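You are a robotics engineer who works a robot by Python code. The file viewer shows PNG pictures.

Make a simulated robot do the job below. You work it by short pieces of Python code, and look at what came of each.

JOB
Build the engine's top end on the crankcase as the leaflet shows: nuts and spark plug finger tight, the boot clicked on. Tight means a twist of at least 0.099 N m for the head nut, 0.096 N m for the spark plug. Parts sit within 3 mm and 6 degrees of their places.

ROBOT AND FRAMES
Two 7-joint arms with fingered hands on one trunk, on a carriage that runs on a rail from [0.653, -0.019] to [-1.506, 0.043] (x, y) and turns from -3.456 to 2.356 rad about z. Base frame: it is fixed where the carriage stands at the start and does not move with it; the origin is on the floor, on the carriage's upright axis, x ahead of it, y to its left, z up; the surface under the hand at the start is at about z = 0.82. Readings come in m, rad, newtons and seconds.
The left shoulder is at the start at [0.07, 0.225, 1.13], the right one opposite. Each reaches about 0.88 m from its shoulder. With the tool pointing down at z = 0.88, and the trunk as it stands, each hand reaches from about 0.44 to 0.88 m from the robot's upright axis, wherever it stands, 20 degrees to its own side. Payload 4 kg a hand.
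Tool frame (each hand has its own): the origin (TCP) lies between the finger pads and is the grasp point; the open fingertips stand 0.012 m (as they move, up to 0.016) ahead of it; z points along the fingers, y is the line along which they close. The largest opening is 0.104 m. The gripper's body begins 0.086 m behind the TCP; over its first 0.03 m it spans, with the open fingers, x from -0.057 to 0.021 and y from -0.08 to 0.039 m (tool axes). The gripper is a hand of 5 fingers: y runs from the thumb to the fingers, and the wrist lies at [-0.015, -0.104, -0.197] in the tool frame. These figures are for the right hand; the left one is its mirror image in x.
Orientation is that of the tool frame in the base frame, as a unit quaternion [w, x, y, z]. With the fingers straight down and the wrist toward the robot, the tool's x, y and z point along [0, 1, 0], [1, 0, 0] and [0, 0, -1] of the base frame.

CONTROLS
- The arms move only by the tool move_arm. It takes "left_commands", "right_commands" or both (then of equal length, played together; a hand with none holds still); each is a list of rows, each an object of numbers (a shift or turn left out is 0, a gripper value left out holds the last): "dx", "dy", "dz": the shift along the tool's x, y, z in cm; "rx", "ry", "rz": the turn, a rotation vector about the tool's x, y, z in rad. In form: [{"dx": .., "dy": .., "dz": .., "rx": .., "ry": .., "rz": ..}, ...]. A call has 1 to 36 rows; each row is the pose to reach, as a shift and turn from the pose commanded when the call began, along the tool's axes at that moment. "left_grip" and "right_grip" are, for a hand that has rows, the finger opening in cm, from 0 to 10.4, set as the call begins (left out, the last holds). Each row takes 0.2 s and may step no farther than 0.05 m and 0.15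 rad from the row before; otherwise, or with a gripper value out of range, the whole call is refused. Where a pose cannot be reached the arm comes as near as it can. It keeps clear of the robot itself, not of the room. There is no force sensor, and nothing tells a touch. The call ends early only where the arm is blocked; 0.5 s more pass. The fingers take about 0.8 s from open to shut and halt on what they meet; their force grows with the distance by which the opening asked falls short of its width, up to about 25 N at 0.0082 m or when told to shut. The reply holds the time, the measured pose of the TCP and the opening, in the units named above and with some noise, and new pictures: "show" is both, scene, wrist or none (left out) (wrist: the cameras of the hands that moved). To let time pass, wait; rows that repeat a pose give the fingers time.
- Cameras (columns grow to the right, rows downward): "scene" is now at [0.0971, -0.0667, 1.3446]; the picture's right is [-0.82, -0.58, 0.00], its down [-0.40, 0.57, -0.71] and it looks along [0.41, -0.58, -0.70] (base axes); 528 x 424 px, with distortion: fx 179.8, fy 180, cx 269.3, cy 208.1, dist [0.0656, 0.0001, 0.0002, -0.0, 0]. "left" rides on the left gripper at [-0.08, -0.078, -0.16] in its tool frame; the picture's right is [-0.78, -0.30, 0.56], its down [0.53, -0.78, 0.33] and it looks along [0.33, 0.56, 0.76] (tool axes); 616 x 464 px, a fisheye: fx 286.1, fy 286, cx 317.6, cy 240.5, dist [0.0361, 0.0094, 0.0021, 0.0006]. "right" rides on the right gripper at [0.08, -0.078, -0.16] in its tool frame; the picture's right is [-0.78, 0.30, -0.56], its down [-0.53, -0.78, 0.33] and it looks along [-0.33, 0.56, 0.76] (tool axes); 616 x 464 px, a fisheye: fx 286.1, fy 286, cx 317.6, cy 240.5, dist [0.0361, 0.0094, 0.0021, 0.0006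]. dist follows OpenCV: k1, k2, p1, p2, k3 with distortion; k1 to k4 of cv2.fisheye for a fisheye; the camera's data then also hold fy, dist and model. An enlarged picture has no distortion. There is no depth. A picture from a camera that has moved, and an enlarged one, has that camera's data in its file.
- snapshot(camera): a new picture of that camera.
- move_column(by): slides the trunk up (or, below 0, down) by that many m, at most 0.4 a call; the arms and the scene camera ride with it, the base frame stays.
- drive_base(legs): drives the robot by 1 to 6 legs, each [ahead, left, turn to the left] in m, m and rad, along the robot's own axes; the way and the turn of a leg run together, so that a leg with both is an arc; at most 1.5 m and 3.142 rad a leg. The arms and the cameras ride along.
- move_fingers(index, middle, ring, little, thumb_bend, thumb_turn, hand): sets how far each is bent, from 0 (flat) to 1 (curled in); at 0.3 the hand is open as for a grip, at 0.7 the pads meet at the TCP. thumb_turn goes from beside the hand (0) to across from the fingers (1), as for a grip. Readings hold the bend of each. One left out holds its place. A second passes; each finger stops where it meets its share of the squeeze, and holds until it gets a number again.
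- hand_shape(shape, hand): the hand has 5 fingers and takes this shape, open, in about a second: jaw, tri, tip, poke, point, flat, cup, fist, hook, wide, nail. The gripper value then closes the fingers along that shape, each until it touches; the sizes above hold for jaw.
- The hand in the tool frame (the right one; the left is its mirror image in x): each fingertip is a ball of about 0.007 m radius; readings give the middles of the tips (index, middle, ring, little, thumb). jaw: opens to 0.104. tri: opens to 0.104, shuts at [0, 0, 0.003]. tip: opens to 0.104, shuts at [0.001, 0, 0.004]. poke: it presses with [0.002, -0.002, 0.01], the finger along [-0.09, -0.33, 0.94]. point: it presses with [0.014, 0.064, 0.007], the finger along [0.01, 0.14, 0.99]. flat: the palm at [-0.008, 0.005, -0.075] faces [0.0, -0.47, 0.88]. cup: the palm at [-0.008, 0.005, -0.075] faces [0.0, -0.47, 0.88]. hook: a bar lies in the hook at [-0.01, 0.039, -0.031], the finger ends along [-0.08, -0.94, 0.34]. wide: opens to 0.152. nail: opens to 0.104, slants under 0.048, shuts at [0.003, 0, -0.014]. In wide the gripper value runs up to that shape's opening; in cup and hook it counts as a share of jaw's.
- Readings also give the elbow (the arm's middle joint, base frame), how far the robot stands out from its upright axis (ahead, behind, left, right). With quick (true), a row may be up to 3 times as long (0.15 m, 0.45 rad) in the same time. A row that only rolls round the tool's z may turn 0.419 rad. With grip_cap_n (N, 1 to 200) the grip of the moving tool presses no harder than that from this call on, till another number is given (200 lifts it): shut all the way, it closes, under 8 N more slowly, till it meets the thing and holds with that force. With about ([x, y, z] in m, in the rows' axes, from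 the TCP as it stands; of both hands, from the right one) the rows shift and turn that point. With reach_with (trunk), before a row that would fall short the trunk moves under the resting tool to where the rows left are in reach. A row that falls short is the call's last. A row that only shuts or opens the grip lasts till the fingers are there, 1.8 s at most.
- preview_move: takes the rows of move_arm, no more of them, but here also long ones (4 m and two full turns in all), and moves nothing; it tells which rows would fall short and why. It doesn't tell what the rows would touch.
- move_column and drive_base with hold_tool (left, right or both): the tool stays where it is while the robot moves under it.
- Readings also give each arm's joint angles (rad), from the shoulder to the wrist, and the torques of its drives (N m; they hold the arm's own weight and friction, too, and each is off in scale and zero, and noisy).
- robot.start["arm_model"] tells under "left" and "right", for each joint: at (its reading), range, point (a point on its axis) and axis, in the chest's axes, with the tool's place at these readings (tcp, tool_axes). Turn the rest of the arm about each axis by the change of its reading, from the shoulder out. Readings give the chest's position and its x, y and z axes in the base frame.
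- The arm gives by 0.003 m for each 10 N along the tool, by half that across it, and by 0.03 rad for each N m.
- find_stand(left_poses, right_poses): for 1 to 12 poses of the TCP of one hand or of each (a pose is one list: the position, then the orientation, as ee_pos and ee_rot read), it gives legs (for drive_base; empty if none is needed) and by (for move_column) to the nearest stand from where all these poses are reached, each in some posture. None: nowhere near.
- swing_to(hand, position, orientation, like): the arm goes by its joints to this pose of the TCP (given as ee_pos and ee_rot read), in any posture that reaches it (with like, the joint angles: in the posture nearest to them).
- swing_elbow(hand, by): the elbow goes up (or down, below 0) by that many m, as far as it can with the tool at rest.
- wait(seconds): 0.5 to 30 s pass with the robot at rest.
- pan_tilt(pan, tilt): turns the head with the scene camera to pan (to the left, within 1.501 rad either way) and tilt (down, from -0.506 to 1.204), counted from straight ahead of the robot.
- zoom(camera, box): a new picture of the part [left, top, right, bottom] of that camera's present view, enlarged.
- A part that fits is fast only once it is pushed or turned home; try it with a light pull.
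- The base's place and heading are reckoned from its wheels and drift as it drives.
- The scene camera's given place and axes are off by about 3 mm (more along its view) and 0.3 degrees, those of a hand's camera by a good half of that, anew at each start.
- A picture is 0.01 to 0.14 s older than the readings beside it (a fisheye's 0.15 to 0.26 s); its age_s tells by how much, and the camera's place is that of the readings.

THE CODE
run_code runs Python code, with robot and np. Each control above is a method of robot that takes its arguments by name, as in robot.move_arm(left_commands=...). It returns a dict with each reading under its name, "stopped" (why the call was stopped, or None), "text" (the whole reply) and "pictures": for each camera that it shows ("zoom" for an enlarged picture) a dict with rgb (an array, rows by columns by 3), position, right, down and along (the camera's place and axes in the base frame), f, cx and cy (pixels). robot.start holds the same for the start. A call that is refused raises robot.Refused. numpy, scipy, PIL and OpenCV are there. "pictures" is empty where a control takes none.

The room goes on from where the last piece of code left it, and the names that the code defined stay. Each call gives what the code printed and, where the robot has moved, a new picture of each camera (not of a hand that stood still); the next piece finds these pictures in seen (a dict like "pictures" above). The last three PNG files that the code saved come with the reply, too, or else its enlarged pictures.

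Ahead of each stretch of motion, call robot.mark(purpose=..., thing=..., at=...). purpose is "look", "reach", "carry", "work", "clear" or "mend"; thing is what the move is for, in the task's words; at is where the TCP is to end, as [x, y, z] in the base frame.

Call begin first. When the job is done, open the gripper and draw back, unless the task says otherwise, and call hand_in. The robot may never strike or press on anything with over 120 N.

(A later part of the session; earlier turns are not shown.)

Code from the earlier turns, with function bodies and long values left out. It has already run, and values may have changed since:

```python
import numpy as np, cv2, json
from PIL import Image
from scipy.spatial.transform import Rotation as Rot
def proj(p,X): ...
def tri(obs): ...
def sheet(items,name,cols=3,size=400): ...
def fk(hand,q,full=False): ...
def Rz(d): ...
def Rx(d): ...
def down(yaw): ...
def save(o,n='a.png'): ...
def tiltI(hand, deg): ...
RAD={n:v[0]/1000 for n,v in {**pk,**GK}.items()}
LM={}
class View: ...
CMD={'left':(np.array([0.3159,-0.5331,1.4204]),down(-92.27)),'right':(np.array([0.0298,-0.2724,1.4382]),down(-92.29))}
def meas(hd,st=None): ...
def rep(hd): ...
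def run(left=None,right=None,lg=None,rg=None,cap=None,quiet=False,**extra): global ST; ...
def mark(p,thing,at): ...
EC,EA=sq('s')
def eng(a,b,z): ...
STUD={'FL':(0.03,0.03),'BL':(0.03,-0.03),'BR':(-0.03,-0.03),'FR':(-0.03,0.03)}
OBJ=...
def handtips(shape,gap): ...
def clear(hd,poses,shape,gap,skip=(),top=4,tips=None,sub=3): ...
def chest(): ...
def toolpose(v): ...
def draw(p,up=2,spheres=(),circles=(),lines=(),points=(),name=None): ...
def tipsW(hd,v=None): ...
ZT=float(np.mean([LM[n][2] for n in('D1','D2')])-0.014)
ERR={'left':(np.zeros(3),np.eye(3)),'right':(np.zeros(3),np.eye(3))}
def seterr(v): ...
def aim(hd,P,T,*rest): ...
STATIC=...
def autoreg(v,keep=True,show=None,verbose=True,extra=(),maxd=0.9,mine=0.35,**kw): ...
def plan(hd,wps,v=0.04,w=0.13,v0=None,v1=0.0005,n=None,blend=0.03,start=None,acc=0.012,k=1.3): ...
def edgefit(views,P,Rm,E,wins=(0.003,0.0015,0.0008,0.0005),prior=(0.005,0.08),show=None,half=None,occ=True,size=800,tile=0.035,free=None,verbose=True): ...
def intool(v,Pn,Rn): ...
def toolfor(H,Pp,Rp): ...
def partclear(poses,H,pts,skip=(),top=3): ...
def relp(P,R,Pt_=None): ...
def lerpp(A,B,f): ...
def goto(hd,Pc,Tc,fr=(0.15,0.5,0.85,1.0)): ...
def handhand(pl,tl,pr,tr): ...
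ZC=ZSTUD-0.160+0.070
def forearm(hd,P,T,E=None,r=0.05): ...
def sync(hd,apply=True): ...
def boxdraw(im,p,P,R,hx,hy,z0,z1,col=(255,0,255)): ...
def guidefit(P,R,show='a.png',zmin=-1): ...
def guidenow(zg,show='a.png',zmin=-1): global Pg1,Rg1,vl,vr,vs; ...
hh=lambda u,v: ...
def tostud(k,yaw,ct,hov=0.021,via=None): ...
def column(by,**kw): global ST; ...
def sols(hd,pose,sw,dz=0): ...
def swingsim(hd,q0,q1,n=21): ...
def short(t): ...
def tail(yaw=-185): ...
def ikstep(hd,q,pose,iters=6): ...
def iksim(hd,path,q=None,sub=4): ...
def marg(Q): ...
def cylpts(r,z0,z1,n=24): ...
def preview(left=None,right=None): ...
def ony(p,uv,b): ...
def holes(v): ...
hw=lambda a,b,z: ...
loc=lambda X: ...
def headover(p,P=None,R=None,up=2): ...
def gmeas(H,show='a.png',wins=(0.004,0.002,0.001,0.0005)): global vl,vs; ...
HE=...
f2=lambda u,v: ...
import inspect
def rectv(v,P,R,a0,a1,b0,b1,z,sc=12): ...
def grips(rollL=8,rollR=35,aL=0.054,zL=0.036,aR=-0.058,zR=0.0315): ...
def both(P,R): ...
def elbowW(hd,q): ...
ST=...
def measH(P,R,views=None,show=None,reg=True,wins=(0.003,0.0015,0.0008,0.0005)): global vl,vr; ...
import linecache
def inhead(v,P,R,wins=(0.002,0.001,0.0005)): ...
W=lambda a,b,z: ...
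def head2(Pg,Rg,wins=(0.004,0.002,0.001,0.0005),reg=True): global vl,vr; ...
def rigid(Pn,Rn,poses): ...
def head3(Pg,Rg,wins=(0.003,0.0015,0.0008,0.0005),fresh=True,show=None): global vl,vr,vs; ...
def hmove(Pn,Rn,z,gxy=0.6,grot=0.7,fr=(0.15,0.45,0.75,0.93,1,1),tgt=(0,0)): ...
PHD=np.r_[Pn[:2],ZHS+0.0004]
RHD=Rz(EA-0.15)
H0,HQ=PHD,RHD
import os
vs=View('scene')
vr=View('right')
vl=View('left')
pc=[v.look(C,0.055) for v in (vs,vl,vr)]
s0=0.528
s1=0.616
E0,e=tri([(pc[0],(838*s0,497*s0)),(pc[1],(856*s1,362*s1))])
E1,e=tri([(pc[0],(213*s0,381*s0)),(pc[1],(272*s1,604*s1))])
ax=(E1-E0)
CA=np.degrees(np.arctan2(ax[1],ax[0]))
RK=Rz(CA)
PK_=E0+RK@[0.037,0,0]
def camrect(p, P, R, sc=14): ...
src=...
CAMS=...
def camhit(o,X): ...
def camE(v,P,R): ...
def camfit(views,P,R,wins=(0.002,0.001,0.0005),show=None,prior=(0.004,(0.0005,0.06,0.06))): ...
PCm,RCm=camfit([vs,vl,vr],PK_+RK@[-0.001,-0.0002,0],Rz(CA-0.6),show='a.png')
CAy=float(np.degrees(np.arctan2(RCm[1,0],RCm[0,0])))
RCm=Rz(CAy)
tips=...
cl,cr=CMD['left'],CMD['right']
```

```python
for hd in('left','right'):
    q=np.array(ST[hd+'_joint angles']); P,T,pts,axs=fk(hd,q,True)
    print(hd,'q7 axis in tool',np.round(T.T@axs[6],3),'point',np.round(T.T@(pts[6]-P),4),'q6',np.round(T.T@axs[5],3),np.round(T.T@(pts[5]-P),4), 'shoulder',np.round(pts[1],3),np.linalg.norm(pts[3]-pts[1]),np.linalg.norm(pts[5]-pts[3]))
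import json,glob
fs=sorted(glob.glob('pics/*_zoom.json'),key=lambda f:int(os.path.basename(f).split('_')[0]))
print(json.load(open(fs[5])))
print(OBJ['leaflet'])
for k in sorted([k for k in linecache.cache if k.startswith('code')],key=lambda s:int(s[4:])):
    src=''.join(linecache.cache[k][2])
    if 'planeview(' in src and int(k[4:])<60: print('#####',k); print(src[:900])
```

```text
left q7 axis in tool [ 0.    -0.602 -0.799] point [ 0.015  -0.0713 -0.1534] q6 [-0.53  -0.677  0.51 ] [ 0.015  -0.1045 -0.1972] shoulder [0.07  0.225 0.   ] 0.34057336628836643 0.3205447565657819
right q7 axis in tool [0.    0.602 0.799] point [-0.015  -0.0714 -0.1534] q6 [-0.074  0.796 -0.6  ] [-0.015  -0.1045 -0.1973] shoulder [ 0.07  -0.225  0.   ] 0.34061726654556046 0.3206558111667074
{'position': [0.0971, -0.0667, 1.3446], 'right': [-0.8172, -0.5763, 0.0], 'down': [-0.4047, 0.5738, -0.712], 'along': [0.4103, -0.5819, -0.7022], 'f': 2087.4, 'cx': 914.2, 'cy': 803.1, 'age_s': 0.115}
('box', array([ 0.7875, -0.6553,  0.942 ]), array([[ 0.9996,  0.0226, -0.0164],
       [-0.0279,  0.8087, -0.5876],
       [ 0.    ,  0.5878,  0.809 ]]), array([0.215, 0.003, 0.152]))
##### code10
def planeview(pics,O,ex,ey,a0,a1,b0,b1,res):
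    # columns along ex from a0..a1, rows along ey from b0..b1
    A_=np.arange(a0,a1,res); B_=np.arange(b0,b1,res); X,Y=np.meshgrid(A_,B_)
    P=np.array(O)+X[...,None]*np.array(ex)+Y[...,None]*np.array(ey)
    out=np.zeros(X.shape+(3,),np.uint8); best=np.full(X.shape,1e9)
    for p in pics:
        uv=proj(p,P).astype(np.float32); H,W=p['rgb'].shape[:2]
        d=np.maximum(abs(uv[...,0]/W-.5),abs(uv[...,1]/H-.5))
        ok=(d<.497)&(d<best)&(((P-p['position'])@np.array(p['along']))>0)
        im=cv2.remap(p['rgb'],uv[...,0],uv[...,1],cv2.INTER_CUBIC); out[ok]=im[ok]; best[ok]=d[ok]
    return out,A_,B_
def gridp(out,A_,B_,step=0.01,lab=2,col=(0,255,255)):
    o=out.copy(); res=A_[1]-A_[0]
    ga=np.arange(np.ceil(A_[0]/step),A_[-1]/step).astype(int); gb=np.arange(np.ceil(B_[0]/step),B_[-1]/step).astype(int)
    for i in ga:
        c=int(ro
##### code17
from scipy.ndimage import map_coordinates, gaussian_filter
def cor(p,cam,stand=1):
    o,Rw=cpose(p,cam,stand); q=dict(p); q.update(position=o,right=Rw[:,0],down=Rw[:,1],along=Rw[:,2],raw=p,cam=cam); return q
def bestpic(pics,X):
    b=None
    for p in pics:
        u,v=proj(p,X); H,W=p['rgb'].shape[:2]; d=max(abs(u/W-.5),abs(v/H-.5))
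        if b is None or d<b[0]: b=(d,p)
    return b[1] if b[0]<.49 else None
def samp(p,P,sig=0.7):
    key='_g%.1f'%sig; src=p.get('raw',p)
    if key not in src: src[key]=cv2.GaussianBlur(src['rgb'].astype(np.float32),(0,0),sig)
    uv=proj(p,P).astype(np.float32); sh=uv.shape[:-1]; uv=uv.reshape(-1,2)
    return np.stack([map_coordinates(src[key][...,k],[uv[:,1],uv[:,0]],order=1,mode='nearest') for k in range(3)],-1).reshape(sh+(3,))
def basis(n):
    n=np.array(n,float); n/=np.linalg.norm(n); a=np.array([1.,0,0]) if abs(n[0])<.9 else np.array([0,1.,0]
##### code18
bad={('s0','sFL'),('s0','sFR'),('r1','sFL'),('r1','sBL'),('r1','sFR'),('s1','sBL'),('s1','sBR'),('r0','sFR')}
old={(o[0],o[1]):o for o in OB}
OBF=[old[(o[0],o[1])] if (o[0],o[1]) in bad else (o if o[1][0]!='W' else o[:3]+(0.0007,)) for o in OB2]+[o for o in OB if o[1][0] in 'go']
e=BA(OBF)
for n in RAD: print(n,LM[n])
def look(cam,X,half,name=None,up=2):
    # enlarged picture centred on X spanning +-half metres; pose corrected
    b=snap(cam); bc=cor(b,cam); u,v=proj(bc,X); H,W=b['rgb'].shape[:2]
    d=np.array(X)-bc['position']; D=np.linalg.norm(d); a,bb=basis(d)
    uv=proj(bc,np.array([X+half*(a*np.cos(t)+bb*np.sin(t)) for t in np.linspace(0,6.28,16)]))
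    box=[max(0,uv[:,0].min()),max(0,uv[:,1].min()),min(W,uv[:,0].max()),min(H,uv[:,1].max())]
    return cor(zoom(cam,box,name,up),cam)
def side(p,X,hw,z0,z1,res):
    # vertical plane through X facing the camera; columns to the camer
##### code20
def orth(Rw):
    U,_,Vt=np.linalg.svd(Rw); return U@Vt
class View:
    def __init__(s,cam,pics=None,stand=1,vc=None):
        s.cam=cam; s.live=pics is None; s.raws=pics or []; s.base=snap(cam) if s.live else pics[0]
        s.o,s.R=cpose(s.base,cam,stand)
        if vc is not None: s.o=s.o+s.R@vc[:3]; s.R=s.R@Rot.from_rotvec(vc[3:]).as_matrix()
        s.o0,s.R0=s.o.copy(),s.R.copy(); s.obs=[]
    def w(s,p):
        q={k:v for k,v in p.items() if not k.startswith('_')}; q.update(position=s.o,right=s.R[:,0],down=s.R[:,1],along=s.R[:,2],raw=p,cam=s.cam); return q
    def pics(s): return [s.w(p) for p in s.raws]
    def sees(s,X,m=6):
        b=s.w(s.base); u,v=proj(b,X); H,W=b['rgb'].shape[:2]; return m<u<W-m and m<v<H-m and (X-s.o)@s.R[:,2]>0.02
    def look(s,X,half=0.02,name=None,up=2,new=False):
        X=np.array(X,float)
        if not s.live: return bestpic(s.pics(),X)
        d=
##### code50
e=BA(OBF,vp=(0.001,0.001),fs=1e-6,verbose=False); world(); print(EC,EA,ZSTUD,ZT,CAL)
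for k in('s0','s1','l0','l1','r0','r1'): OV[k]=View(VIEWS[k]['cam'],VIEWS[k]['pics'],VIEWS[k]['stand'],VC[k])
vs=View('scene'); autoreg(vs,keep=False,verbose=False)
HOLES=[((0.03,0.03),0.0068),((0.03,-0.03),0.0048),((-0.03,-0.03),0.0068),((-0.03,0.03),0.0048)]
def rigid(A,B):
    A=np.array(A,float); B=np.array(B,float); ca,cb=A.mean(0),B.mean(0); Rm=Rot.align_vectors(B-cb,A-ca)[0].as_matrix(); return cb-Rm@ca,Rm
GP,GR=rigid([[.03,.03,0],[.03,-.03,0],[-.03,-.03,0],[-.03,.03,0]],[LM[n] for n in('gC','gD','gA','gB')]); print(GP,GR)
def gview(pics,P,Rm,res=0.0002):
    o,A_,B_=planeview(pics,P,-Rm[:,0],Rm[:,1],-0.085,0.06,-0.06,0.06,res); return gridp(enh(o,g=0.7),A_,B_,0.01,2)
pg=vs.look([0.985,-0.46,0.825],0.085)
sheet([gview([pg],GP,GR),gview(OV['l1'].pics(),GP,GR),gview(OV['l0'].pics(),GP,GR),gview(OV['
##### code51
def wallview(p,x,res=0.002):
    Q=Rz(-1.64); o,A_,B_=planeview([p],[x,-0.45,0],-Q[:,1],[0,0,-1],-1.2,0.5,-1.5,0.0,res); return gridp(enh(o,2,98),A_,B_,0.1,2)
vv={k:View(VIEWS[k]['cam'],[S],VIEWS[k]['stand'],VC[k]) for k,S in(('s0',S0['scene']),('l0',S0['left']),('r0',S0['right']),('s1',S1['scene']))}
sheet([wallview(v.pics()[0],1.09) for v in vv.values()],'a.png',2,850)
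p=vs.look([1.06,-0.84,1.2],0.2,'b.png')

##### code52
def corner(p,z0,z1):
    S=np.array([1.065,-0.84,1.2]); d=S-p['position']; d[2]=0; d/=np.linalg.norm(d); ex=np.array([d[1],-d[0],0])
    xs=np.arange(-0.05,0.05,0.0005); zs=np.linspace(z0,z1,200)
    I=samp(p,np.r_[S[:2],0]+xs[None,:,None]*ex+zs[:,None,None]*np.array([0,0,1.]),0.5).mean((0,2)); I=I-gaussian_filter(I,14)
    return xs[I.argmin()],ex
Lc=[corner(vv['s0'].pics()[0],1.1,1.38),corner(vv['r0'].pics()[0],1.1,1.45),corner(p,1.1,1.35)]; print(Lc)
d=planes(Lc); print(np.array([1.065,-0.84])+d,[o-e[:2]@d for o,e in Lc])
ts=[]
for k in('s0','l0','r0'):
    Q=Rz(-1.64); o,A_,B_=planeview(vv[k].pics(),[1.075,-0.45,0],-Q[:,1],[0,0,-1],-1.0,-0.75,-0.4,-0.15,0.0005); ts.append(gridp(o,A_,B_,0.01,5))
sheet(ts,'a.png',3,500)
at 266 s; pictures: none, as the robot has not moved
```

```python
LC,LR=OBJ['leaflet'][1],OBJ['leaflet'][2]
cand=[]
for f in fs[:400]:
    j=json.load(open(f)); o=np.array(j['position']); Rw=np.array([j['right'],j['down'],j['along']]).T
    im=Image.open(f.replace('.json','.png')); Wd,Ht=im.size
    d=Rw@np.array([(Wd/2-j['cx'])/j['f'],(Ht/2-j['cy'])/j['f'],1]); n=LR[:,1]; t=((LC-o)@n)/(d@n); X=LR.T@(o+t*d-LC)
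    if t>0 and abs(X[0])<0.2 and abs(X[2])<0.14: cand.append((f,np.round(X[[0,2]],3).tolist(),round(t*Wd/j['f'],3),np.round(o,2).tolist()))
for c in cand: print(c)
```

```text
('pics/002_zoom.json', [-0.036, 0.015], np.float64(0.538), [0.1, -0.07, 1.34])
('pics/005_zoom.json', [0.097, 0.057], np.float64(0.251), [0.1, -0.07, 1.34])
('pics/006_zoom.json', [-0.108, 0.072], np.float64(0.255), [0.1, -0.07, 1.34])
('pics/007_zoom.json', [0.049, -0.091], np.float64(0.24), [0.1, -0.07, 1.34])
('pics/008_zoom.json', [-0.146, -0.046], np.float64(0.234), [0.1, -0.07, 1.34])
('pics/021_zoom.json', [0.017, -0.12], np.float64(0.31), [0.1, -0.07, 1.34])
('pics/056_zoom.json', [0.126, -0.113], np.float64(0.378), [0.45, -0.14, 1.38])
('pics/060_zoom.json', [0.118, 0.043], np.float64(0.614), [0.45, -0.14, 1.38])
('pics/094_zoom.json', [0.112, 0.065], np.float64(0.259), [0.41, -0.13, 1.53])
('pics/095_zoom.json', [-0.105, 0.07], np.float64(0.252), [0.41, -0.13, 1.53])
('pics/096_zoom.json', [-0.103, -0.073], np.float64(0.271), [0.41, -0.13, 1.53])
('pics/103_zoom.json', [-0.128, -0.114], np.float64(0.23), [0.41, -0.13, 1.53])
('pics/115_zoom.json', [-0.175, 0.137], np.float64(0.206), [0.24, -0.45, 1.58])
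('pics/116_zoom.json', [-0.008, -0.038], np.float64(0.277), [0.24, -0.45, 1.58])
at 266 s; pictures: none, as the robot has not moved
```

```python
L=lambda n: np.array(Image.open('pics/%s_zoom.png'%n).convert('RGB'))
sheet([np.clip((L(n)/255.)**0.8*255,0,255).astype(np.uint8) for n in ('094','095','096','116')],'a.png',2,950)
```

```text
at 266 s; pictures: a.png
```

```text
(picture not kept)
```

```python
import contextlib
@contextlib.contextmanager
def atchest(dx=0,dz=0):
    old=list(ST['chest position']); ST['chest position']=list(np.array(old)+[dx,0,dz])
    try: yield
    finally: ST['chest position']=old
def sweep(hd,P,y0,dirn,q=None,pitch=0,lim=0.08,path0=None):
    Tf=lambda y: down(y)@Rx(pitch)
    if q is None:
        C,Rc=chest(); Pq,Tq=fk(hd,np.array(ST[hd+'_joint angles'])); st=(C+Rc@Pq,Rc@Tq)
        q=iksim(hd,plan(hd,[(P,Tf(y0))],start=st))[0][-1]
    y=y0
    while abs(y-y0)<300:
        Q,wv=iksim(hd,[(P,Tf(y+dirn*10))],q,sub=3)
        if wv>0.001 or marg(Q).min()<lim or abs(Q[-1]-q).max()>0.5: break
        y+=dirn*10; q=Q[-1]
    return y,np.round(q,2)
for dz in (0,0.07):
  with atchest(0,dz):
    for hd,y0 in(('right',-50),('left',-120)):
        for k in ('FL','BR'):
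            P=eng(*STUD[k],1.04); print(dz,hd,k,sweep(hd,P,y0,1),sweep(hd,P,y0,-1))
```

```text
0 right FL (110, array([ 1.27, -0.31, -1.55,  0.87,  1.76, -1.92, -2.28])) (-90, array([ 0.85, -0.03, -1.38,  1.82,  0.21, -1.86,  1.41]))
0 right BR (100, array([ 1.29, -0.18, -1.51,  0.81,  1.76, -1.92, -2.3 ])) (-100, array([ 0.91,  0.09, -1.32,  1.79,  0.27, -1.84,  1.47]))
0 left FL (-80, array([ 0.39,  0.54, -0.84,  2.34,  0.09, -1.88,  1.14])) (-260, array([ 0.97,  0.55, -1.12,  1.64,  1.7 , -1.92, -1.83]))
0 left BR (-80, array([ 0.55,  0.35, -0.9 ,  2.09,  0.07, -1.86,  1.12])) (-250, array([ 1.05,  0.35, -1.11,  1.34,  1.66, -1.87, -1.78]))
0.07 right FL (100, array([ 1.19, -0.32, -1.66,  0.75,  1.79, -1.75, -2.26])) (-110, array([ 0.66, -0.13, -1.36,  1.59, -0.03, -1.91,  1.61]))
0.07 right BR (110, array([ 1.23, -0.3 , -1.69,  0.59,  1.72, -1.85, -2.6 ])) (-120, array([ 0.73, -0.02, -1.28,  1.56,  0.05, -1.9 ,  1.67]))
0.07 left FL (-60, array([ 0.22,  0.38, -0.83,  2.15, -0.22, -1.89,  1.32])) (-280, array([ 1.01,  0.48, -1.37,  1.51,  1.59, -1.89, -2.21]))
0.07 left BR (-60, array([ 0.4 ,  0.21, -0.87,  1.89, -0.21, -1.87,  1.32])) (-280, array([ 1.09,  0.22, -1.38,  1.14,  1.57, -1.91, -2.33]))
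at 266 s; pictures: none, as the robot has not moved
```

```python
mark('clear','cylinder head',CMD['left'][0]+[0,0,0.07])
column(0.07)
sync('left'); sync('right'); rep('left'); rep('right'); print(ST['left_fingertips'],ST['right_fingertips'])
vs=View('scene'); vr=View('right'); vl=View('left')
print([k for k in LM if k[0]=='s'], RAD)
for k in ('sFL','sBL','sBR','sFR'):
    if k not in STATIC: STATIC.append(k)
for v in (vs,vr,vl): autoreg(v,keep=False,win=.004,mine=.3)
Pn,Rn=edgefit([vs,vr,vl],PHD,RHD,HE,wins=(0.0015,0.0008,0.0005),show='a.png',size=660); print(Pn,relp(Pn,Rn),(Pn[2]-ZC)*1000)
```

```text
t 267.0 None [0.4001, -0.0118, 1.4377]
left at [ 0.5389 -0.4669  1.0688] err mm [0.2 0.2 0.6] rot mrad [0.8 0.7 3.5] gap 0.0436 q [0.279, 0.712, -0.735, 2.234, 0.223, -1.419, 1.012] elbow [0.8327, -0.1859, 1.1864] chest z 1.4377
right at [ 0.4271 -0.4629  1.0696] err mm [-1.1  1.3 -0.8] rot mrad [-2.2  2.3  2.1] gap 0.0 q [0.468, 0.503, -1.094, 2.049, 0.157, -1.028, 1.501] elbow [0.0184, -0.2118, 1.1677] chest z 1.4377
left sync 16 [-0.1  -0.17  0.27  2.17  1.73  2.06] rms 1.14
right sync 16 [-0.73 -0.17  1.62  1.    2.71 -0.48] rms 1.33
left at [ 0.5389 -0.4669  1.0688] err mm [0.3 0.4 0.3] rot mrad [-1.4 -1.   1.5] gap 0.0436 q [0.279, 0.712, -0.735, 2.234, 0.223, -1.419, 1.012] elbow [0.8327, -0.1859, 1.1864] chest z 1.4377
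right at [ 0.4271 -0.4629  1.0696] err mm [-0.3  1.5 -2.4] rot mrad [-3.2 -0.4  2.6] gap 0.0 q [0.468, 0.503, -1.094, 2.049, 0.157, -1.028, 1.501] elbow [0.0184, -0.2118, 1.1677] chest z 1.4377
[[-0.0012, 0.0296, -0.0137], [0.0093, -0.0043, -0.0475], [0.0251, -0.0073, -0.0547], [0.0362, -0.008, -0.0608], [-0.0013, -0.0301, -0.0147]] [[0.0006, 0.0054, 0.0051], [-0.0089, -0.0039, -0.0471], [-0.0249, -0.0071, -0.0559], [-0.0358, -0.0089, -0.0616], [0.0, -0.0061, 0.0033]]
['sBL', 'sBR', 'sFL', 'sFR', 'scF'] {'W1': 0.0085, 'W2': 0.0085, 'W3': 0.0085, 'W4': 0.0085, 'scF': 0.0046, 'cyFL': 0.0065, 'cyBL': 0.0047, 'cyBR': 0.0065, 'cyFR': 0.0047, 'bore': 0.0263, 'hdFL': 0.0047, 'hdBL': 0.0047, 'hdBR': 0.0047, 'hdFR': 0.0047, 'hdP': 0.0051, 'rkFR': 0.0047, 'rkBR': 0.0047, 'rkFL': 0.0047, 'rkBL': 0.0047, 'hold': 0.0054, 'D1': 0.0042, 'D2': 0.0042, 'D3': 0.0042, 'D4': 0.0042, 'N1': 0.0041, 'N2': 0.0041, 'N3': 0.0041, 'N4': 0.0041, 'sFL': 0.003, 'sBL': 0.003, 'sBR': 0.003, 'sFR': 0.003, 'gA': 0.0065, 'gB': 0.0047, 'gC': 0.0065, 'gD': 0.0047, 'oA': 0.0065, 'oB': 0.0047}
scene reg [ 0.02  0.17  0.13  0.11 -0.06 -0.04] {'W1': 0.02, 'W2': 0.06, 'scF': 0.07, 'hold': 0.06, 'N1': 0.06}
right reg [-0.76 -0.03 -1.12 -1.9  -1.18 -0.61] {'W1': 0.16, 'W2': 0.13, 'scF': 0.32, 'rkFR': 0.08, 'rkFL': 0.03, 'hold': 0.1, 'N1': 0.09, 'sFL': 0.1, 'sBL': 0.09, 'sBR': 0.46, 'sFR': 0.34}
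left reg [ 0.29 -0.36 -0.19 -0.23  0.86 -2.28] {'W1': 0.09, 'W2': 0.07, 'scF': 0.09, 'rkFR': 0.11, 'rkBR': 0.49, 'rkFL': 0.07, 'hold': 0.05, 'N1': 0.05, 'N2': 0.05, 'sFL': 0.43, 'sBL': 0.09, 'sBR': 0.78, 'sFR': 0.19}
edges [('scene', 180, 0.139), ('right', 201, 0.148), ('left', 215, 0.146)]
[ 0.4855 -0.4641  0.9552] (array([  0.42,  -0.8 , -89.06]), array([ 0.01,  0.15, -0.13])) 0.9414350769019197
at 269 s; pictures: scene, right, left, a.png
```

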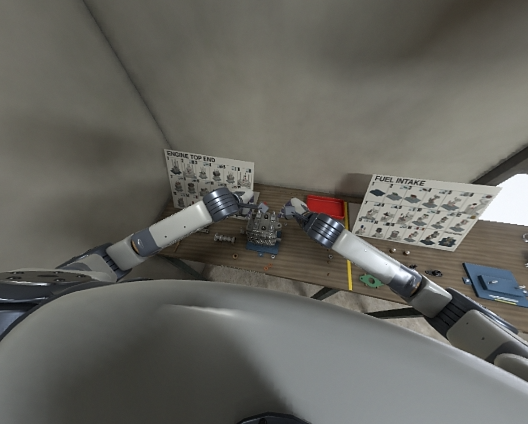

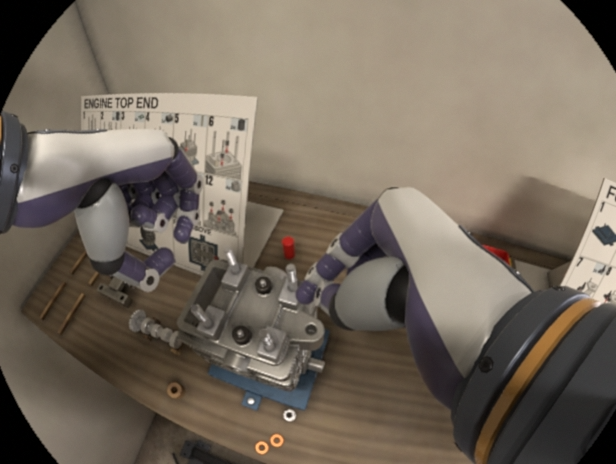

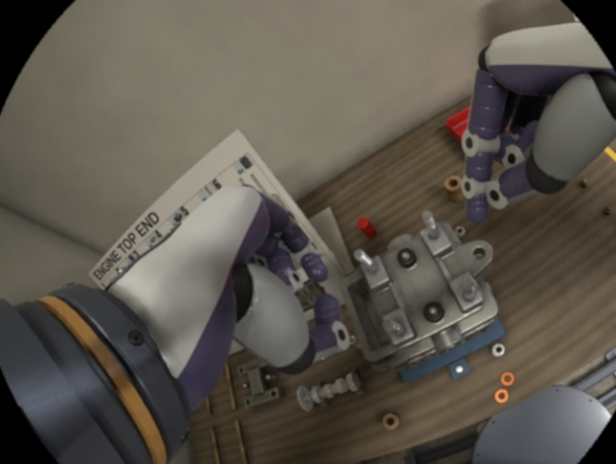

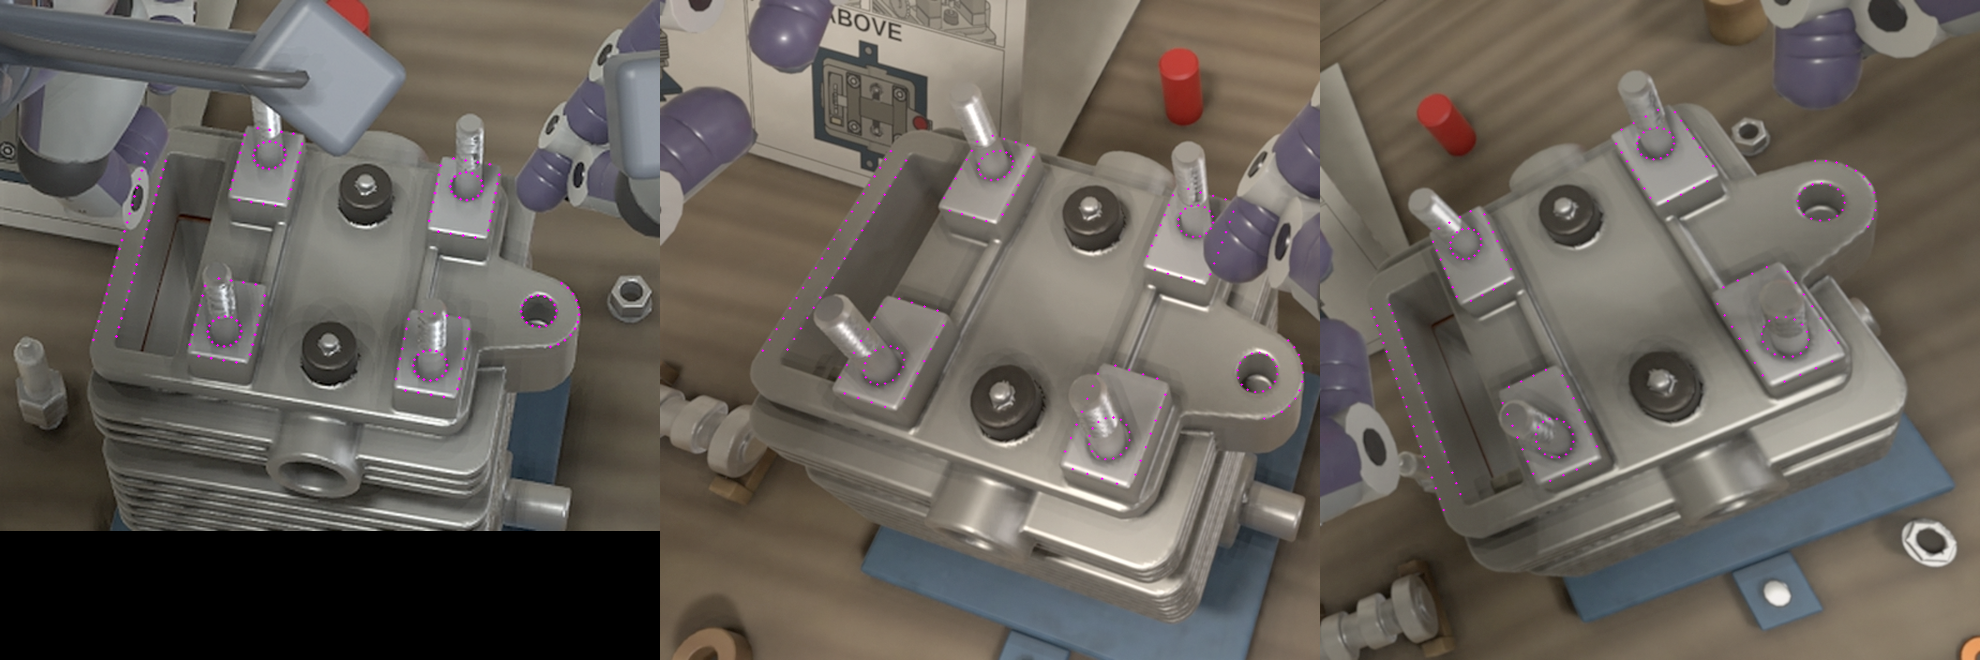

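```python
PHD=Pn.copy(); PHD[2]=0.9553; RHD=Rz(EA-0.13); H0,HQ=PHD,RHD; ZHS=PHD[2]
cl,cr=CMD['left'],CMD['right']
T=down(-90)@tiltI('left',-11); GC_=(np.array([0.0115,0.001,0.0008])-T@[0,0,0.004],T)
g=(PCm+RCm@GC_[0],RCm@GC_[1]); hov=(g[0]+[0,0,0.042],g[1])
pl=plan('left',[(np.array([0.66,-0.44,1.06]),g[1],.07),hov],v=0.04,v1=0.002,k=2)
RW=(np.array([0.28,-0.44,0.99]),down(-40))
pr=plan('right',[(np.array([0.35,-0.45,1.07]),lerpp(cr,RW,.4)[1],.04),RW],v=0.04,w=0.14,n=len(pl),v1=0.002,k=2)
print(len(pl),len(pr),clear('left',pl,'nail',.044),clear('left',[hov],'jaw',.04),clear('left',[g],'tip',.036,skip=('cam',)),clear('right',pr,'tip',.0))
for hd,p in(('left',pl+[g]),('right',pr)):
    Q,wv=iksim(hd,p); print(wv,marg(Q),np.round(Q[-1],2))
t=short(preview(pl+[g],pr)); print(t)
if t.startswith('every'):
    mark('reach','camshaft',g[0]); run(left=pl,right=pr)
    ST=robot.hand_shape(shape='tip',hand='left'); rep('left'); print(ST['left_fingertips'])
    vs=View('scene'); vl=View('left')
    for v in (vs,vl): autoreg(v,keep=False,win=.004,mine=.3)
    seterr(vl); P_,R_=camfit([vl],PCm,RCm,show='a.png',prior=((0.004,0.004,0.0005),(0.0005,0.01,0.06))); print((P_-PCm)*1000,np.degrees(Rot.from_matrix(R_@RCm.T).as_rotvec()))
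```

```text
10 11 [(16.6, 'cam', 'f0'), (30.4, 'studFL', 'thumb'), (30.9, 'studBL', 'f0'), (54.8, 'pedFL', 'thumb')] [(14.6, 'cam', 'f0'), (54.6, 'plug', 'f0'), (57.6, 'table', 'f0'), (58.0, 'head', 'camera')] [(17.5, 'table', 'f0'), (40.1, 'head', 'camera'), (43.2, 'plug', 'f0'), (47.0, 'headtop', 'camera')] [(37.1, 'studBR', 'f0'), (38.4, 'studFR', 'thumb'), (59.6, 'pedFR', 'thumb'), (60.0, 'pedBR', 'f0')]
0.0 [1.17 1.15 1.74 0.23 2.63 0.58 1.92] [ 0.02  0.78 -0.83  1.72 -0.17 -0.9   1.08]
0.0 [1.64 0.94 1.05 0.41 2.18 0.98 1.54] [ 0.85  0.87 -1.52  1.97  0.69 -0.69  0.41]
every row is in reach
t 271.3
left at [ 0.677  -0.4337  0.8907] err mm [ 0.8 -1.   2. ] rot mrad [0.7 3.8 1.4] gap 0.0 q [0.012, 0.85, -0.794, 1.862, -0.091, -0.99, 1.038] elbow [0.8679, -0.116, 1.206] chest z 1.4382
right at [ 0.2796 -0.4388  0.9888] err mm [-0.4  1.2 -1.2] rot mrad [-0.   0.   2.8] gap 0.0 q [0.845, 0.862, -1.517, 1.96, 0.686, -0.691, 0.398] elbow [-0.0777, -0.2418, 1.2826] chest z 1.4382
  > left joints allow a turn about the tool's z of: [4.363, -2.618]
  > right joints allow a turn about the tool's z of: [1.745, -3.491]
left at [ 0.677  -0.4338  0.8908] err mm [ 0.8 -1.1  2.1] rot mrad [0.7 3.8 1.4] gap 0.0904 q [0.012, 0.85, -0.794, 1.862, -0.091, -0.991, 1.038] elbow [0.8652, -0.118, 1.2056] chest z 1.4382
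[[0.0003, 0.0542, 0.0032], [0.0078, -0.0038, -0.0496], [0.0243, -0.0076, -0.0586], [0.0361, -0.0082, -0.0629], [-0.0005, -0.0556, 0.0014]]
scene reg [ 0.05  0.04  0.14  0.01 -0.08 -0.06] {'W1': 0.06, 'W2': 0.05, 'scF': 0.07, 'hold': 0.05, 'N1': 0.04}
left reg [ 0.14 -0.03 -1.06  0.06 -0.11 -0.46] {'scF': 0.23, 'hold': 0.06}
left true [ 0.6766 -0.4324  0.8895] err mm [0.38 0.28 0.77] rot [2.5 3.5 1.5]
edges [('left', 103, 0.071)]
[-0.8091  1.1021  2.1518] [-0.      1.814  -0.6318]
at 273 s; pictures: scene, right, left, a.png
```

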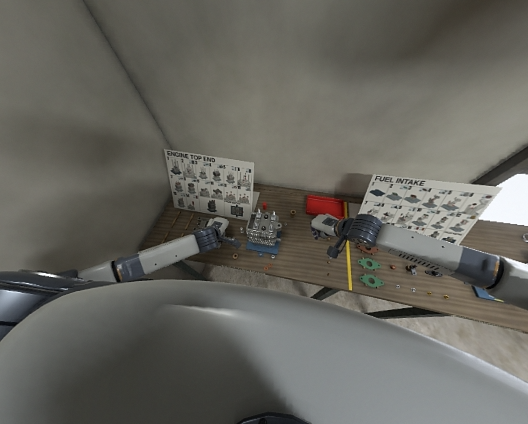

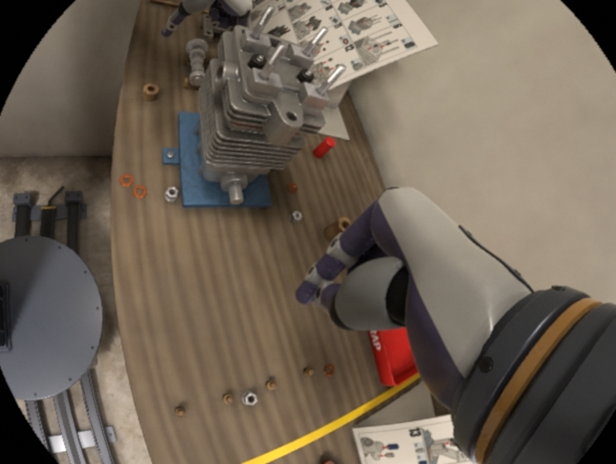

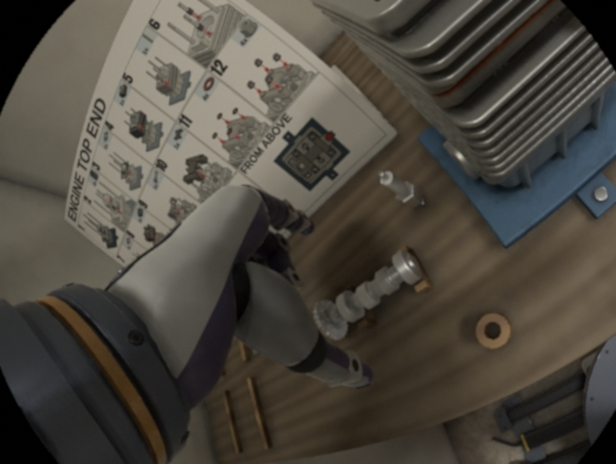

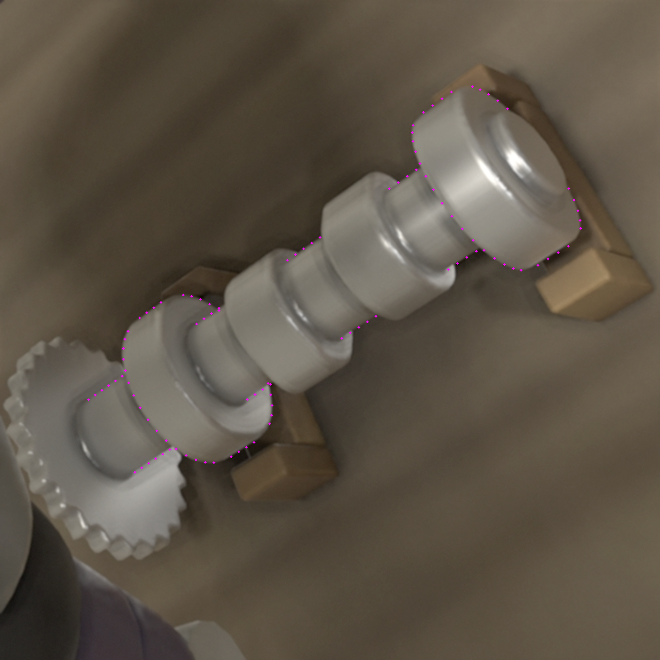

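```python
al=aim('left',*g)
run(left=goto('left',*al,(0.1,0.32,0.6,0.83,0.96,1.0)),lg=3.4)
vl=View('left'); autoreg(vl,keep=False,win=.004,mine=.3); print(np.round((tipsW('left',vl)[[0,4]]-PCm)@RCm*1000,1))
P_,R_=camfit([vl],PCm,RCm,prior=((0.004,0.004,0.0001),(0.0005,0.001,0.06))); print((P_-PCm)*1000,np.round((tipsW('left',vl)[[0,4]]-P_)@R_*1000,1))
save(draw(vl.look(PCm+RCm@[0.01,0,0],0.04),1),'a.png')
```

```text
t 276.7
left at [ 0.6755 -0.4331  0.8469] err mm [-0.3 -0.2  1. ] rot mrad [ 1.1 -2.9  2.7] gap 0.0329 q [0.016, 0.778, -0.833, 1.717, -0.18, -0.908, 1.084] elbow [0.8478, -0.117, 1.1865] chest z 1.4381
  > left joints allow a turn about the tool's z of: [1.047, -3.142]
left reg [ 0.58 -0.13  0.14 -0.02 -0.09  0.  ] {'hold': 0.01}
[[ 11.  -21.7   1.1]
 [ 10.8  26.6   1.7]]
edges [('left', 54, 0.079)]
[-0.3567  0.6893  0.1848] [[ 11.5 -22.3   1.2]
 [ 10.8  26.    1.8]]
at 277 s; pictures: scene, left, a.png
```

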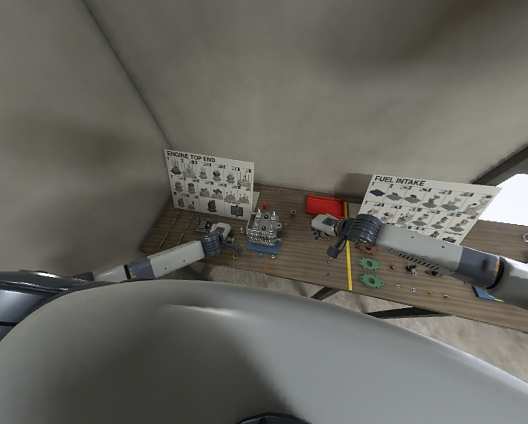

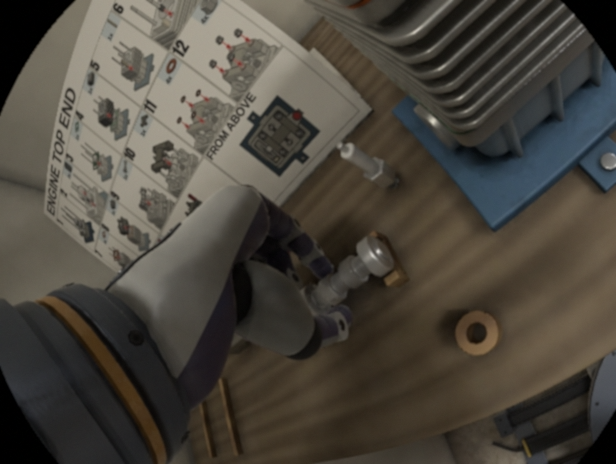

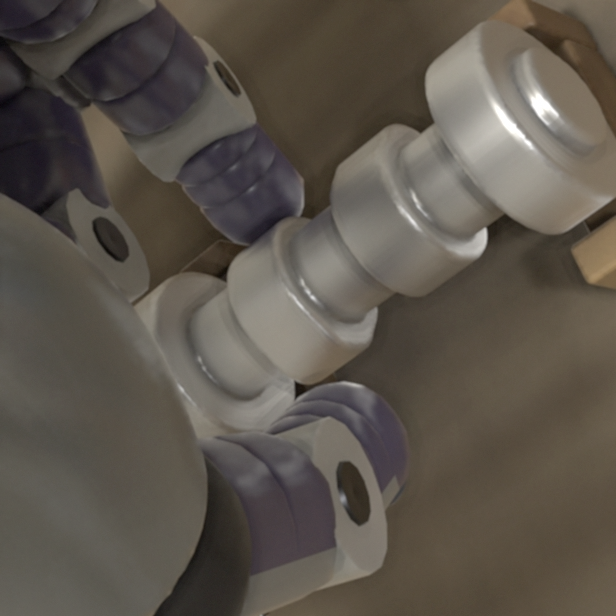

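```python
cl=CMD['left']
run(left=[(cl[0]+[0,-0.0005,-0.0018],cl[1])],quiet=True)
run(left=[CMD['left']],lg=0,cap=9); print(ST['left_fingertips'][0],ST['left_fingertips'][4])
vl=View('left'); autoreg(vl,keep=False,win=.004,mine=.3)
P_,R_=camfit([vl],PCm,RCm,prior=((0.004,0.004,0.0001),(0.0005,0.001,0.06))); print((P_-PCm)*1000,np.round((tipsW('left',vl)[[0,4]]-P_)@R_*1000,1))
HCam=intool(vl,P_,R_); print(HCam)
save(draw(vl.look(PCm+RCm@[0.01,0,0],0.04),1),'a.png')
```

```text
t 278.7
left at [ 0.6769 -0.4333  0.8439] err mm [ 1.1  0.1 -0.2] rot mrad [ 1.1 -2.9  2.7] gap 0.0149 q [0.016, 0.777, -0.831, 1.707, -0.183, -0.901, 1.086] elbow [0.848, -0.116, 1.1862] chest z 1.4376
  > left joints allow a turn about the tool's z of: [1.047, -3.142]
[-0.0015, 0.0131, 0.0036] [0.0, -0.0149, 0.0034]
left reg [ 0.64  0.23  0.12  0.03 -0.09  0.01] {'hold': 0.01}
edges [('left', 52, 0.079)]
[-0.3152  1.7624  0.2255] [[ 11.2 -12.5  -1.2]
 [ 12.   15.5  -0.7]]
part in tool [-11.83   0.31  -0.16] tilt deg [ 2.16 -0.02] yaw -2.88
(array([-0.0118,  0.0003, -0.0002]), array([[ 0.9716,  0.0227,  0.2355],
       [ 0.0232, -0.9997,  0.0005],
       [ 0.2354,  0.005 , -0.9719]]))
at 279 s; pictures: scene, left, a.png
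```

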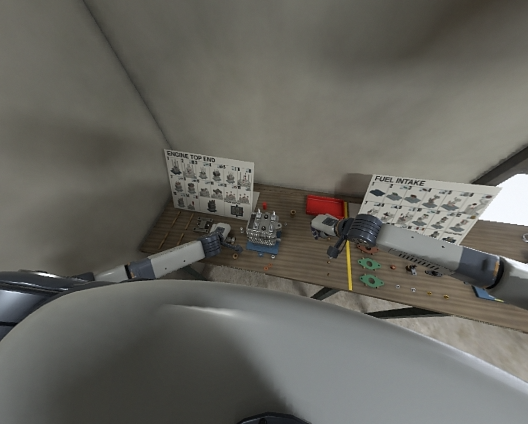

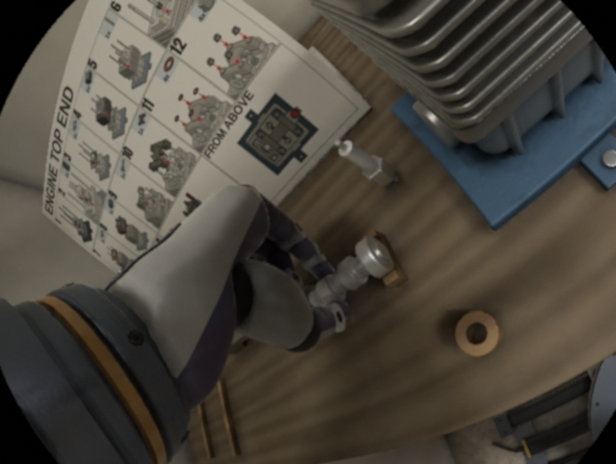

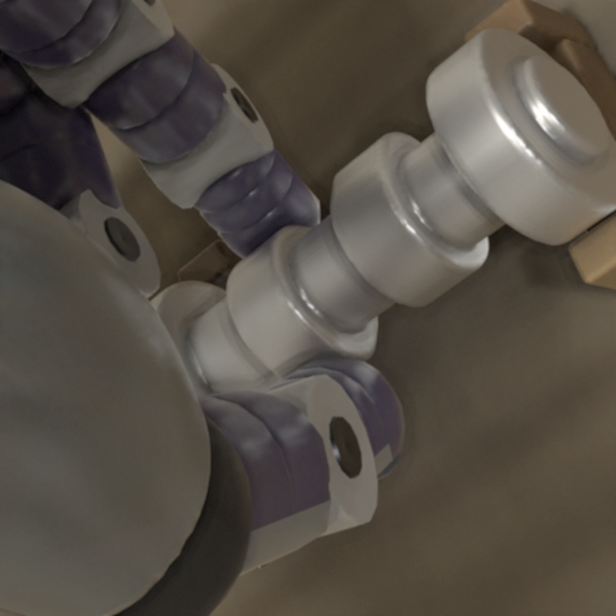

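```python
cl=CMD['left']; mark('carry','camshaft',hw(0.0115,0,0.056))
run(left=[(cl[0]+[0,0,z],cl[1]) for z in (0.003,0.011,0.021,0.028,0.030)]); OBJ.pop('cam')
vs=View('scene'); vl=View('left'); vr=View('right')
for v in (vs,vl,vr): autoreg(v,keep=False,win=.004,mine=.3)
P_,R_=camfit([vl,vs,vr],PCm+[0,0.001,0.029],RCm,wins=(0.005,0.003,0.0015,0.0007),prior=(0.004,(0.0005,0.15,0.06)),show='a.png'); print((P_-PCm)*1000,np.round((tipsW('left',vl)[[0,4]]-P_)@R_*1000,1))
HCam=intool(vl,P_,R_)
```

```text
t 280.1
left at [ 0.6776 -0.4328  0.8746] err mm [1.8 0.6 0.5] rot mrad [ 1.1 -2.9  2.7] gap 0.0147 q [0.012, 0.826, -0.812, 1.81, -0.131, -0.963, 1.059] elbow [0.8634, -0.1169, 1.1966] chest z 1.4376
  > left joints allow a turn about the tool's z of: [4.363, -2.967]
scene reg [ 0.07  0.03  0.11  0.   -0.11 -0.09] {'W1': 0.07, 'W2': 0.06, 'scF': 0.08, 'hold': 0.06, 'N1': 0.03}
left reg [-0.52 -1.2  -0.04 -0.17  0.09 -0.04] {'hold': 0.02}
right reg [ 1.25 -0.01  1.3   1.31  1.96 -0.44] {'W1': 0.25, 'W2': 0.18, 'W3': 0.27, 'W4': 0.16, 'scF': 0.18, 'rkFR': 0.63, 'rkBR': 0.53, 'hold': 0.47, 'N1': 0.07, 'N2': 0.27, 'N4': 0.08, 'sBL': 0.33, 'sBR': 0.44, 'sFR': 0.25}
edges [('left', 54, 0.184), ('scene', 21, 0.203), ('right', 57, 0.314)]
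[-0.0296  0.9965 28.7124] [[ 10.7 -13.1   0.9]
 [ 11.8  14.9   1.4]]
part in tool [-11.91  -0.15   1.71] tilt deg [ 3.61 -0.02] yaw -2.22
at 280 s; pictures: scene, left, a.png
```

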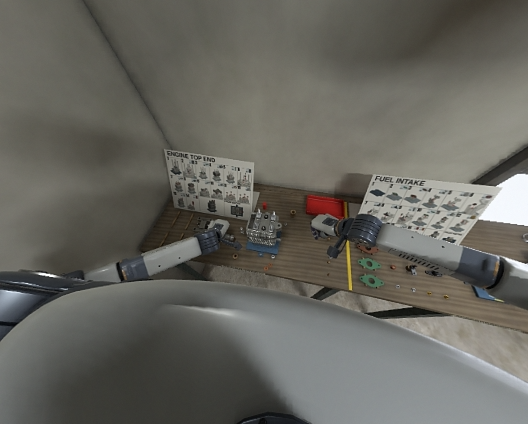

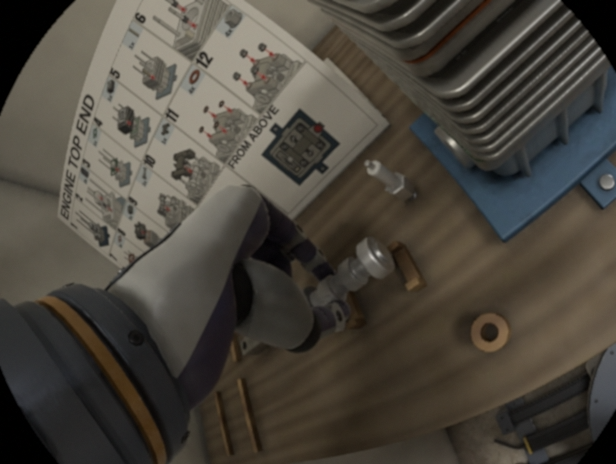

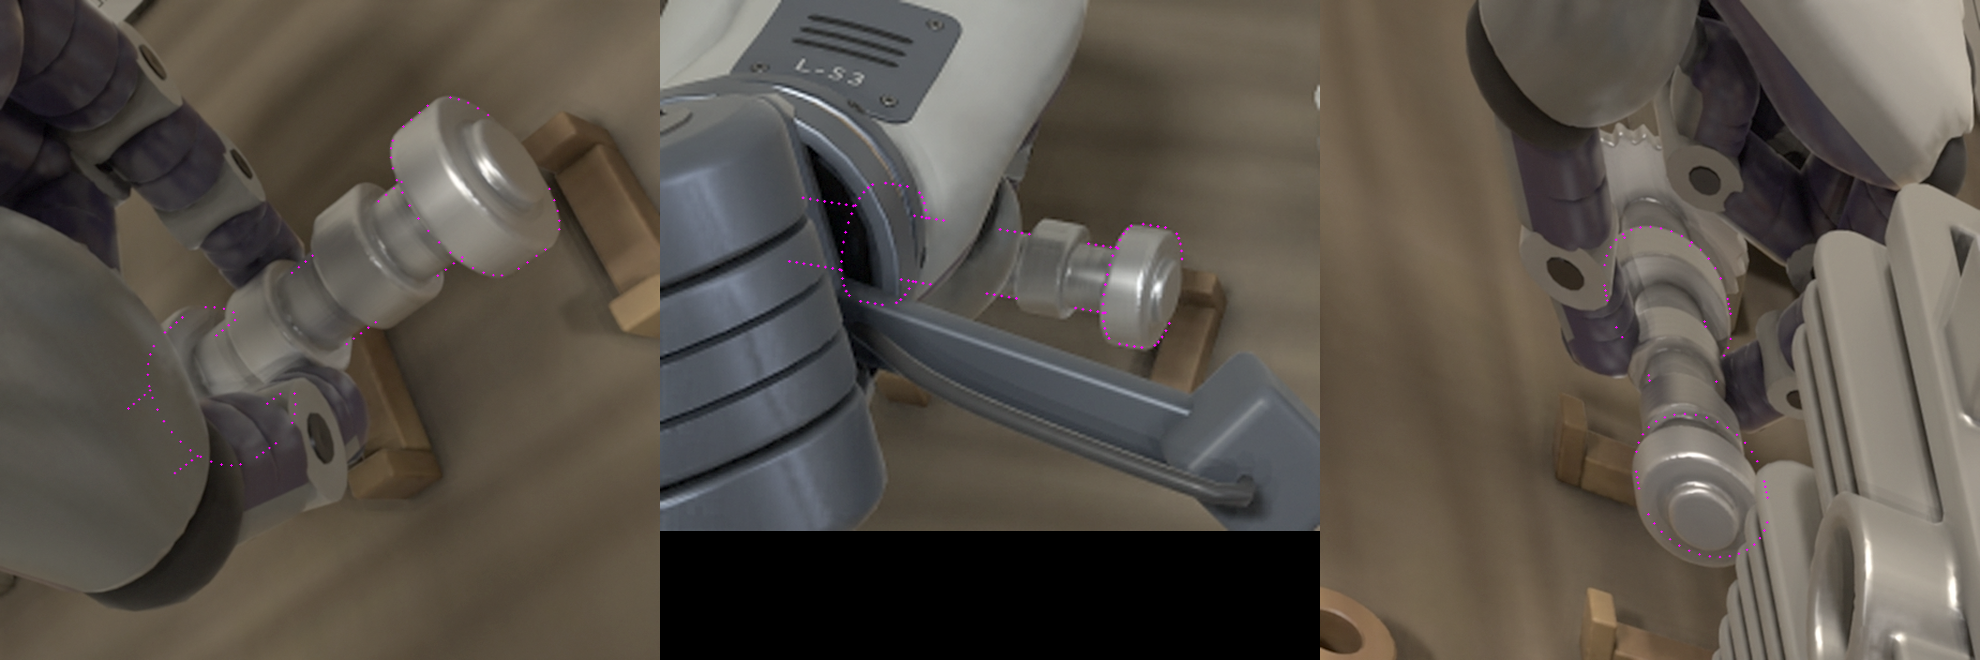

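```python
Pv,Tv=meas('left'); ERR['left']=(np.array([0.0003,0.0003,0.0]),Rot.from_rotvec([0.002,0.0,0.0015]).as_matrix())
HCam=(np.array([-0.0118,0.0002,0.0006]),Tv.T@Rz(-2.3))
CSEAT=hw(0,0,0.0522); hovc=aim('left',*toolfor(HCam,CSEAT+[0,0,0.019],HQ))
cl=CMD['left']
pl=plan('left',[(np.array([0.655,-0.445,1.072]),hovc[1],.07),(hovc[0]+[0.004,0,0.048],hovc[1],.025),hovc],v=0.036,v0=0.004,acc=0.009); pl+=[pl[-1]]
cp=np.array([[a,r*np.cos(t),r*np.sin(t)] for a0,a1,r,e in CAMS for a in(a0,a1) for t in np.arange(12)*np.pi/6])
tl=np.array(ST['left_fingertips'])*[-1,1,1]
print(len(pl),clear('left',pl,'tip',.015,tips=tl),partclear(pl,HCam,cp,top=4))
low=(hovc[0]-[0,0,0.019],hovc[1]); Q,wv=iksim('left',pl+[low]); print(wv,marg(Q),np.round(Q[-1],2),clear('left',[low],'tip',.015,tips=tl),handhand(hovc,tl,CMD['right'],handtips('tip',0)))
t=short(preview(pl+[low])); print(t)
if t.startswith('every'):
    run(left=pl)
    vs=View('scene'); vl=View('left'); vr=View('right')
    def reghead(v):
        # camera pose from the seated head's edges
        P_,R_=edgefit([v],PHD,RHD,HE2,wins=(0.003,0.0015,0.0008,0.0005),prior=(0.002,0.004),verbose=False)
        dR=RHD@R_.T; v.o=PHD+dR@(v.o-P_); v.R=dR@v.R; print(v.cam,'head reg',np.round((PHD-P_)*1000,2),np.round(Rot.from_matrix(dR).as_rotvec()*1000,1))
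    HE2=[e for e in HE if not (e[0][2]>0.05 and np.hypot(abs(e[0][0])-0.03,abs(e[0][1])-0.03)<0.006)]
    for v in (vs,vl,vr): autoreg(v,keep=False,win=.004,mine=.3)
    Pm,Tm=toolpose(vl); Pg,Rg=Pm+Tm@HCam[0],Tm@HCam[1]; print('by hand',loc(Pg),np.degrees(Rot.from_matrix(HQ.T@Rg).as_rotvec()))
    P_,R_=camfit([vl,vs,vr],Pg,Rg,wins=(0.003,0.0015,0.0007),prior=(0.003,(0.0005,0.03,0.03)),show='a.png'); print(loc(P_),np.degrees(Rot.from_matrix(HQ.T@R_).as_rotvec()))
```

```text
16 [(11.4, 'studFL', 'thumb'), (12.6, 'studBL', 'f0'), (13.3, 'pedFL', 'thumb'), (13.5, 'pedBL', 'f0')] [(9.3, 'pedBL'), (9.5, 'pedBR'), (10.3, 'pedFR'), (10.5, 'pedFL')]
0.0 [1.17 0.87 1.57 0.22 2.7  0.23 1.95] [ 0.36  0.47 -0.99  2.03 -0.09 -1.63  0.96] [(2.6, 'pedFL', 'thumb'), (2.8, 'studBL', 'f2'), (3.8, 'pedBL', 'f0'), (6.1, 'headtop', 'f0')] (np.float64(77.6), 'camera', 'camera')
every row is in reach
t 283.7
left at [ 0.4958 -0.4651  1.028 ] err mm [-0.9 -0.7 -1.4] rot mrad [-1.   2.  -1.6] gap 0.0148 q [0.38, 0.464, -0.974, 2.061, -0.07, -1.672, 0.935] elbow [0.7566, -0.2177, 1.154] chest z 1.4377
  > left joints allow a turn about the tool's z of: [4.363, -1.047]
scene reg [ 0.11  0.06  0.06  0.05 -0.13 -0.09] {'W1': 0.04, 'W2': 0.03, 'scF': 0.18, 'hold': 0.07, 'N1': 0.02}
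left reg [ 0.41  0.04 -0.35 -0.1  -1.27 -1.06] {'W1': 0.05, 'W2': 0.06, 'scF': 0.2, 'rkFR': 0.07, 'rkBR': 0.01, 'rkFL': 0.03, 'rkBL': 0.04, 'hold': 0.12, 'N1': 0.03, 'N2': 0.01, 'N3': 0.07, 'sFL': 0.5, 'sBR': 0.78, 'sFR': 0.15}
right reg [ 0.32  0.54  1.03 -0.15 -1.01 -0.26] {'W1': 0.24, 'W2': 0.18, 'W3': 0.15, 'W4': 0.14, 'scF': 0.14, 'rkFR': 0.18, 'rkBR': 0.52, 'rkFL': 0.12, 'rkBL': 0.13, 'hold': 0.07, 'N1': 0.05, 'N2': 0.07, 'N4': 0.03, 'sBR': 0.45, 'sFR': 0.2}
by hand [-1.2  0.  70.4] [-0.1688  0.0285 -0.2498]
edges [('left', 49, 0.062), ('scene', 0, None), ('right', 49, 0.087)]
[-1.5 -0.3 69.8] [-0.2947  4.3098 -0.4461]
at 284 s; pictures: scene, left, a.png
```

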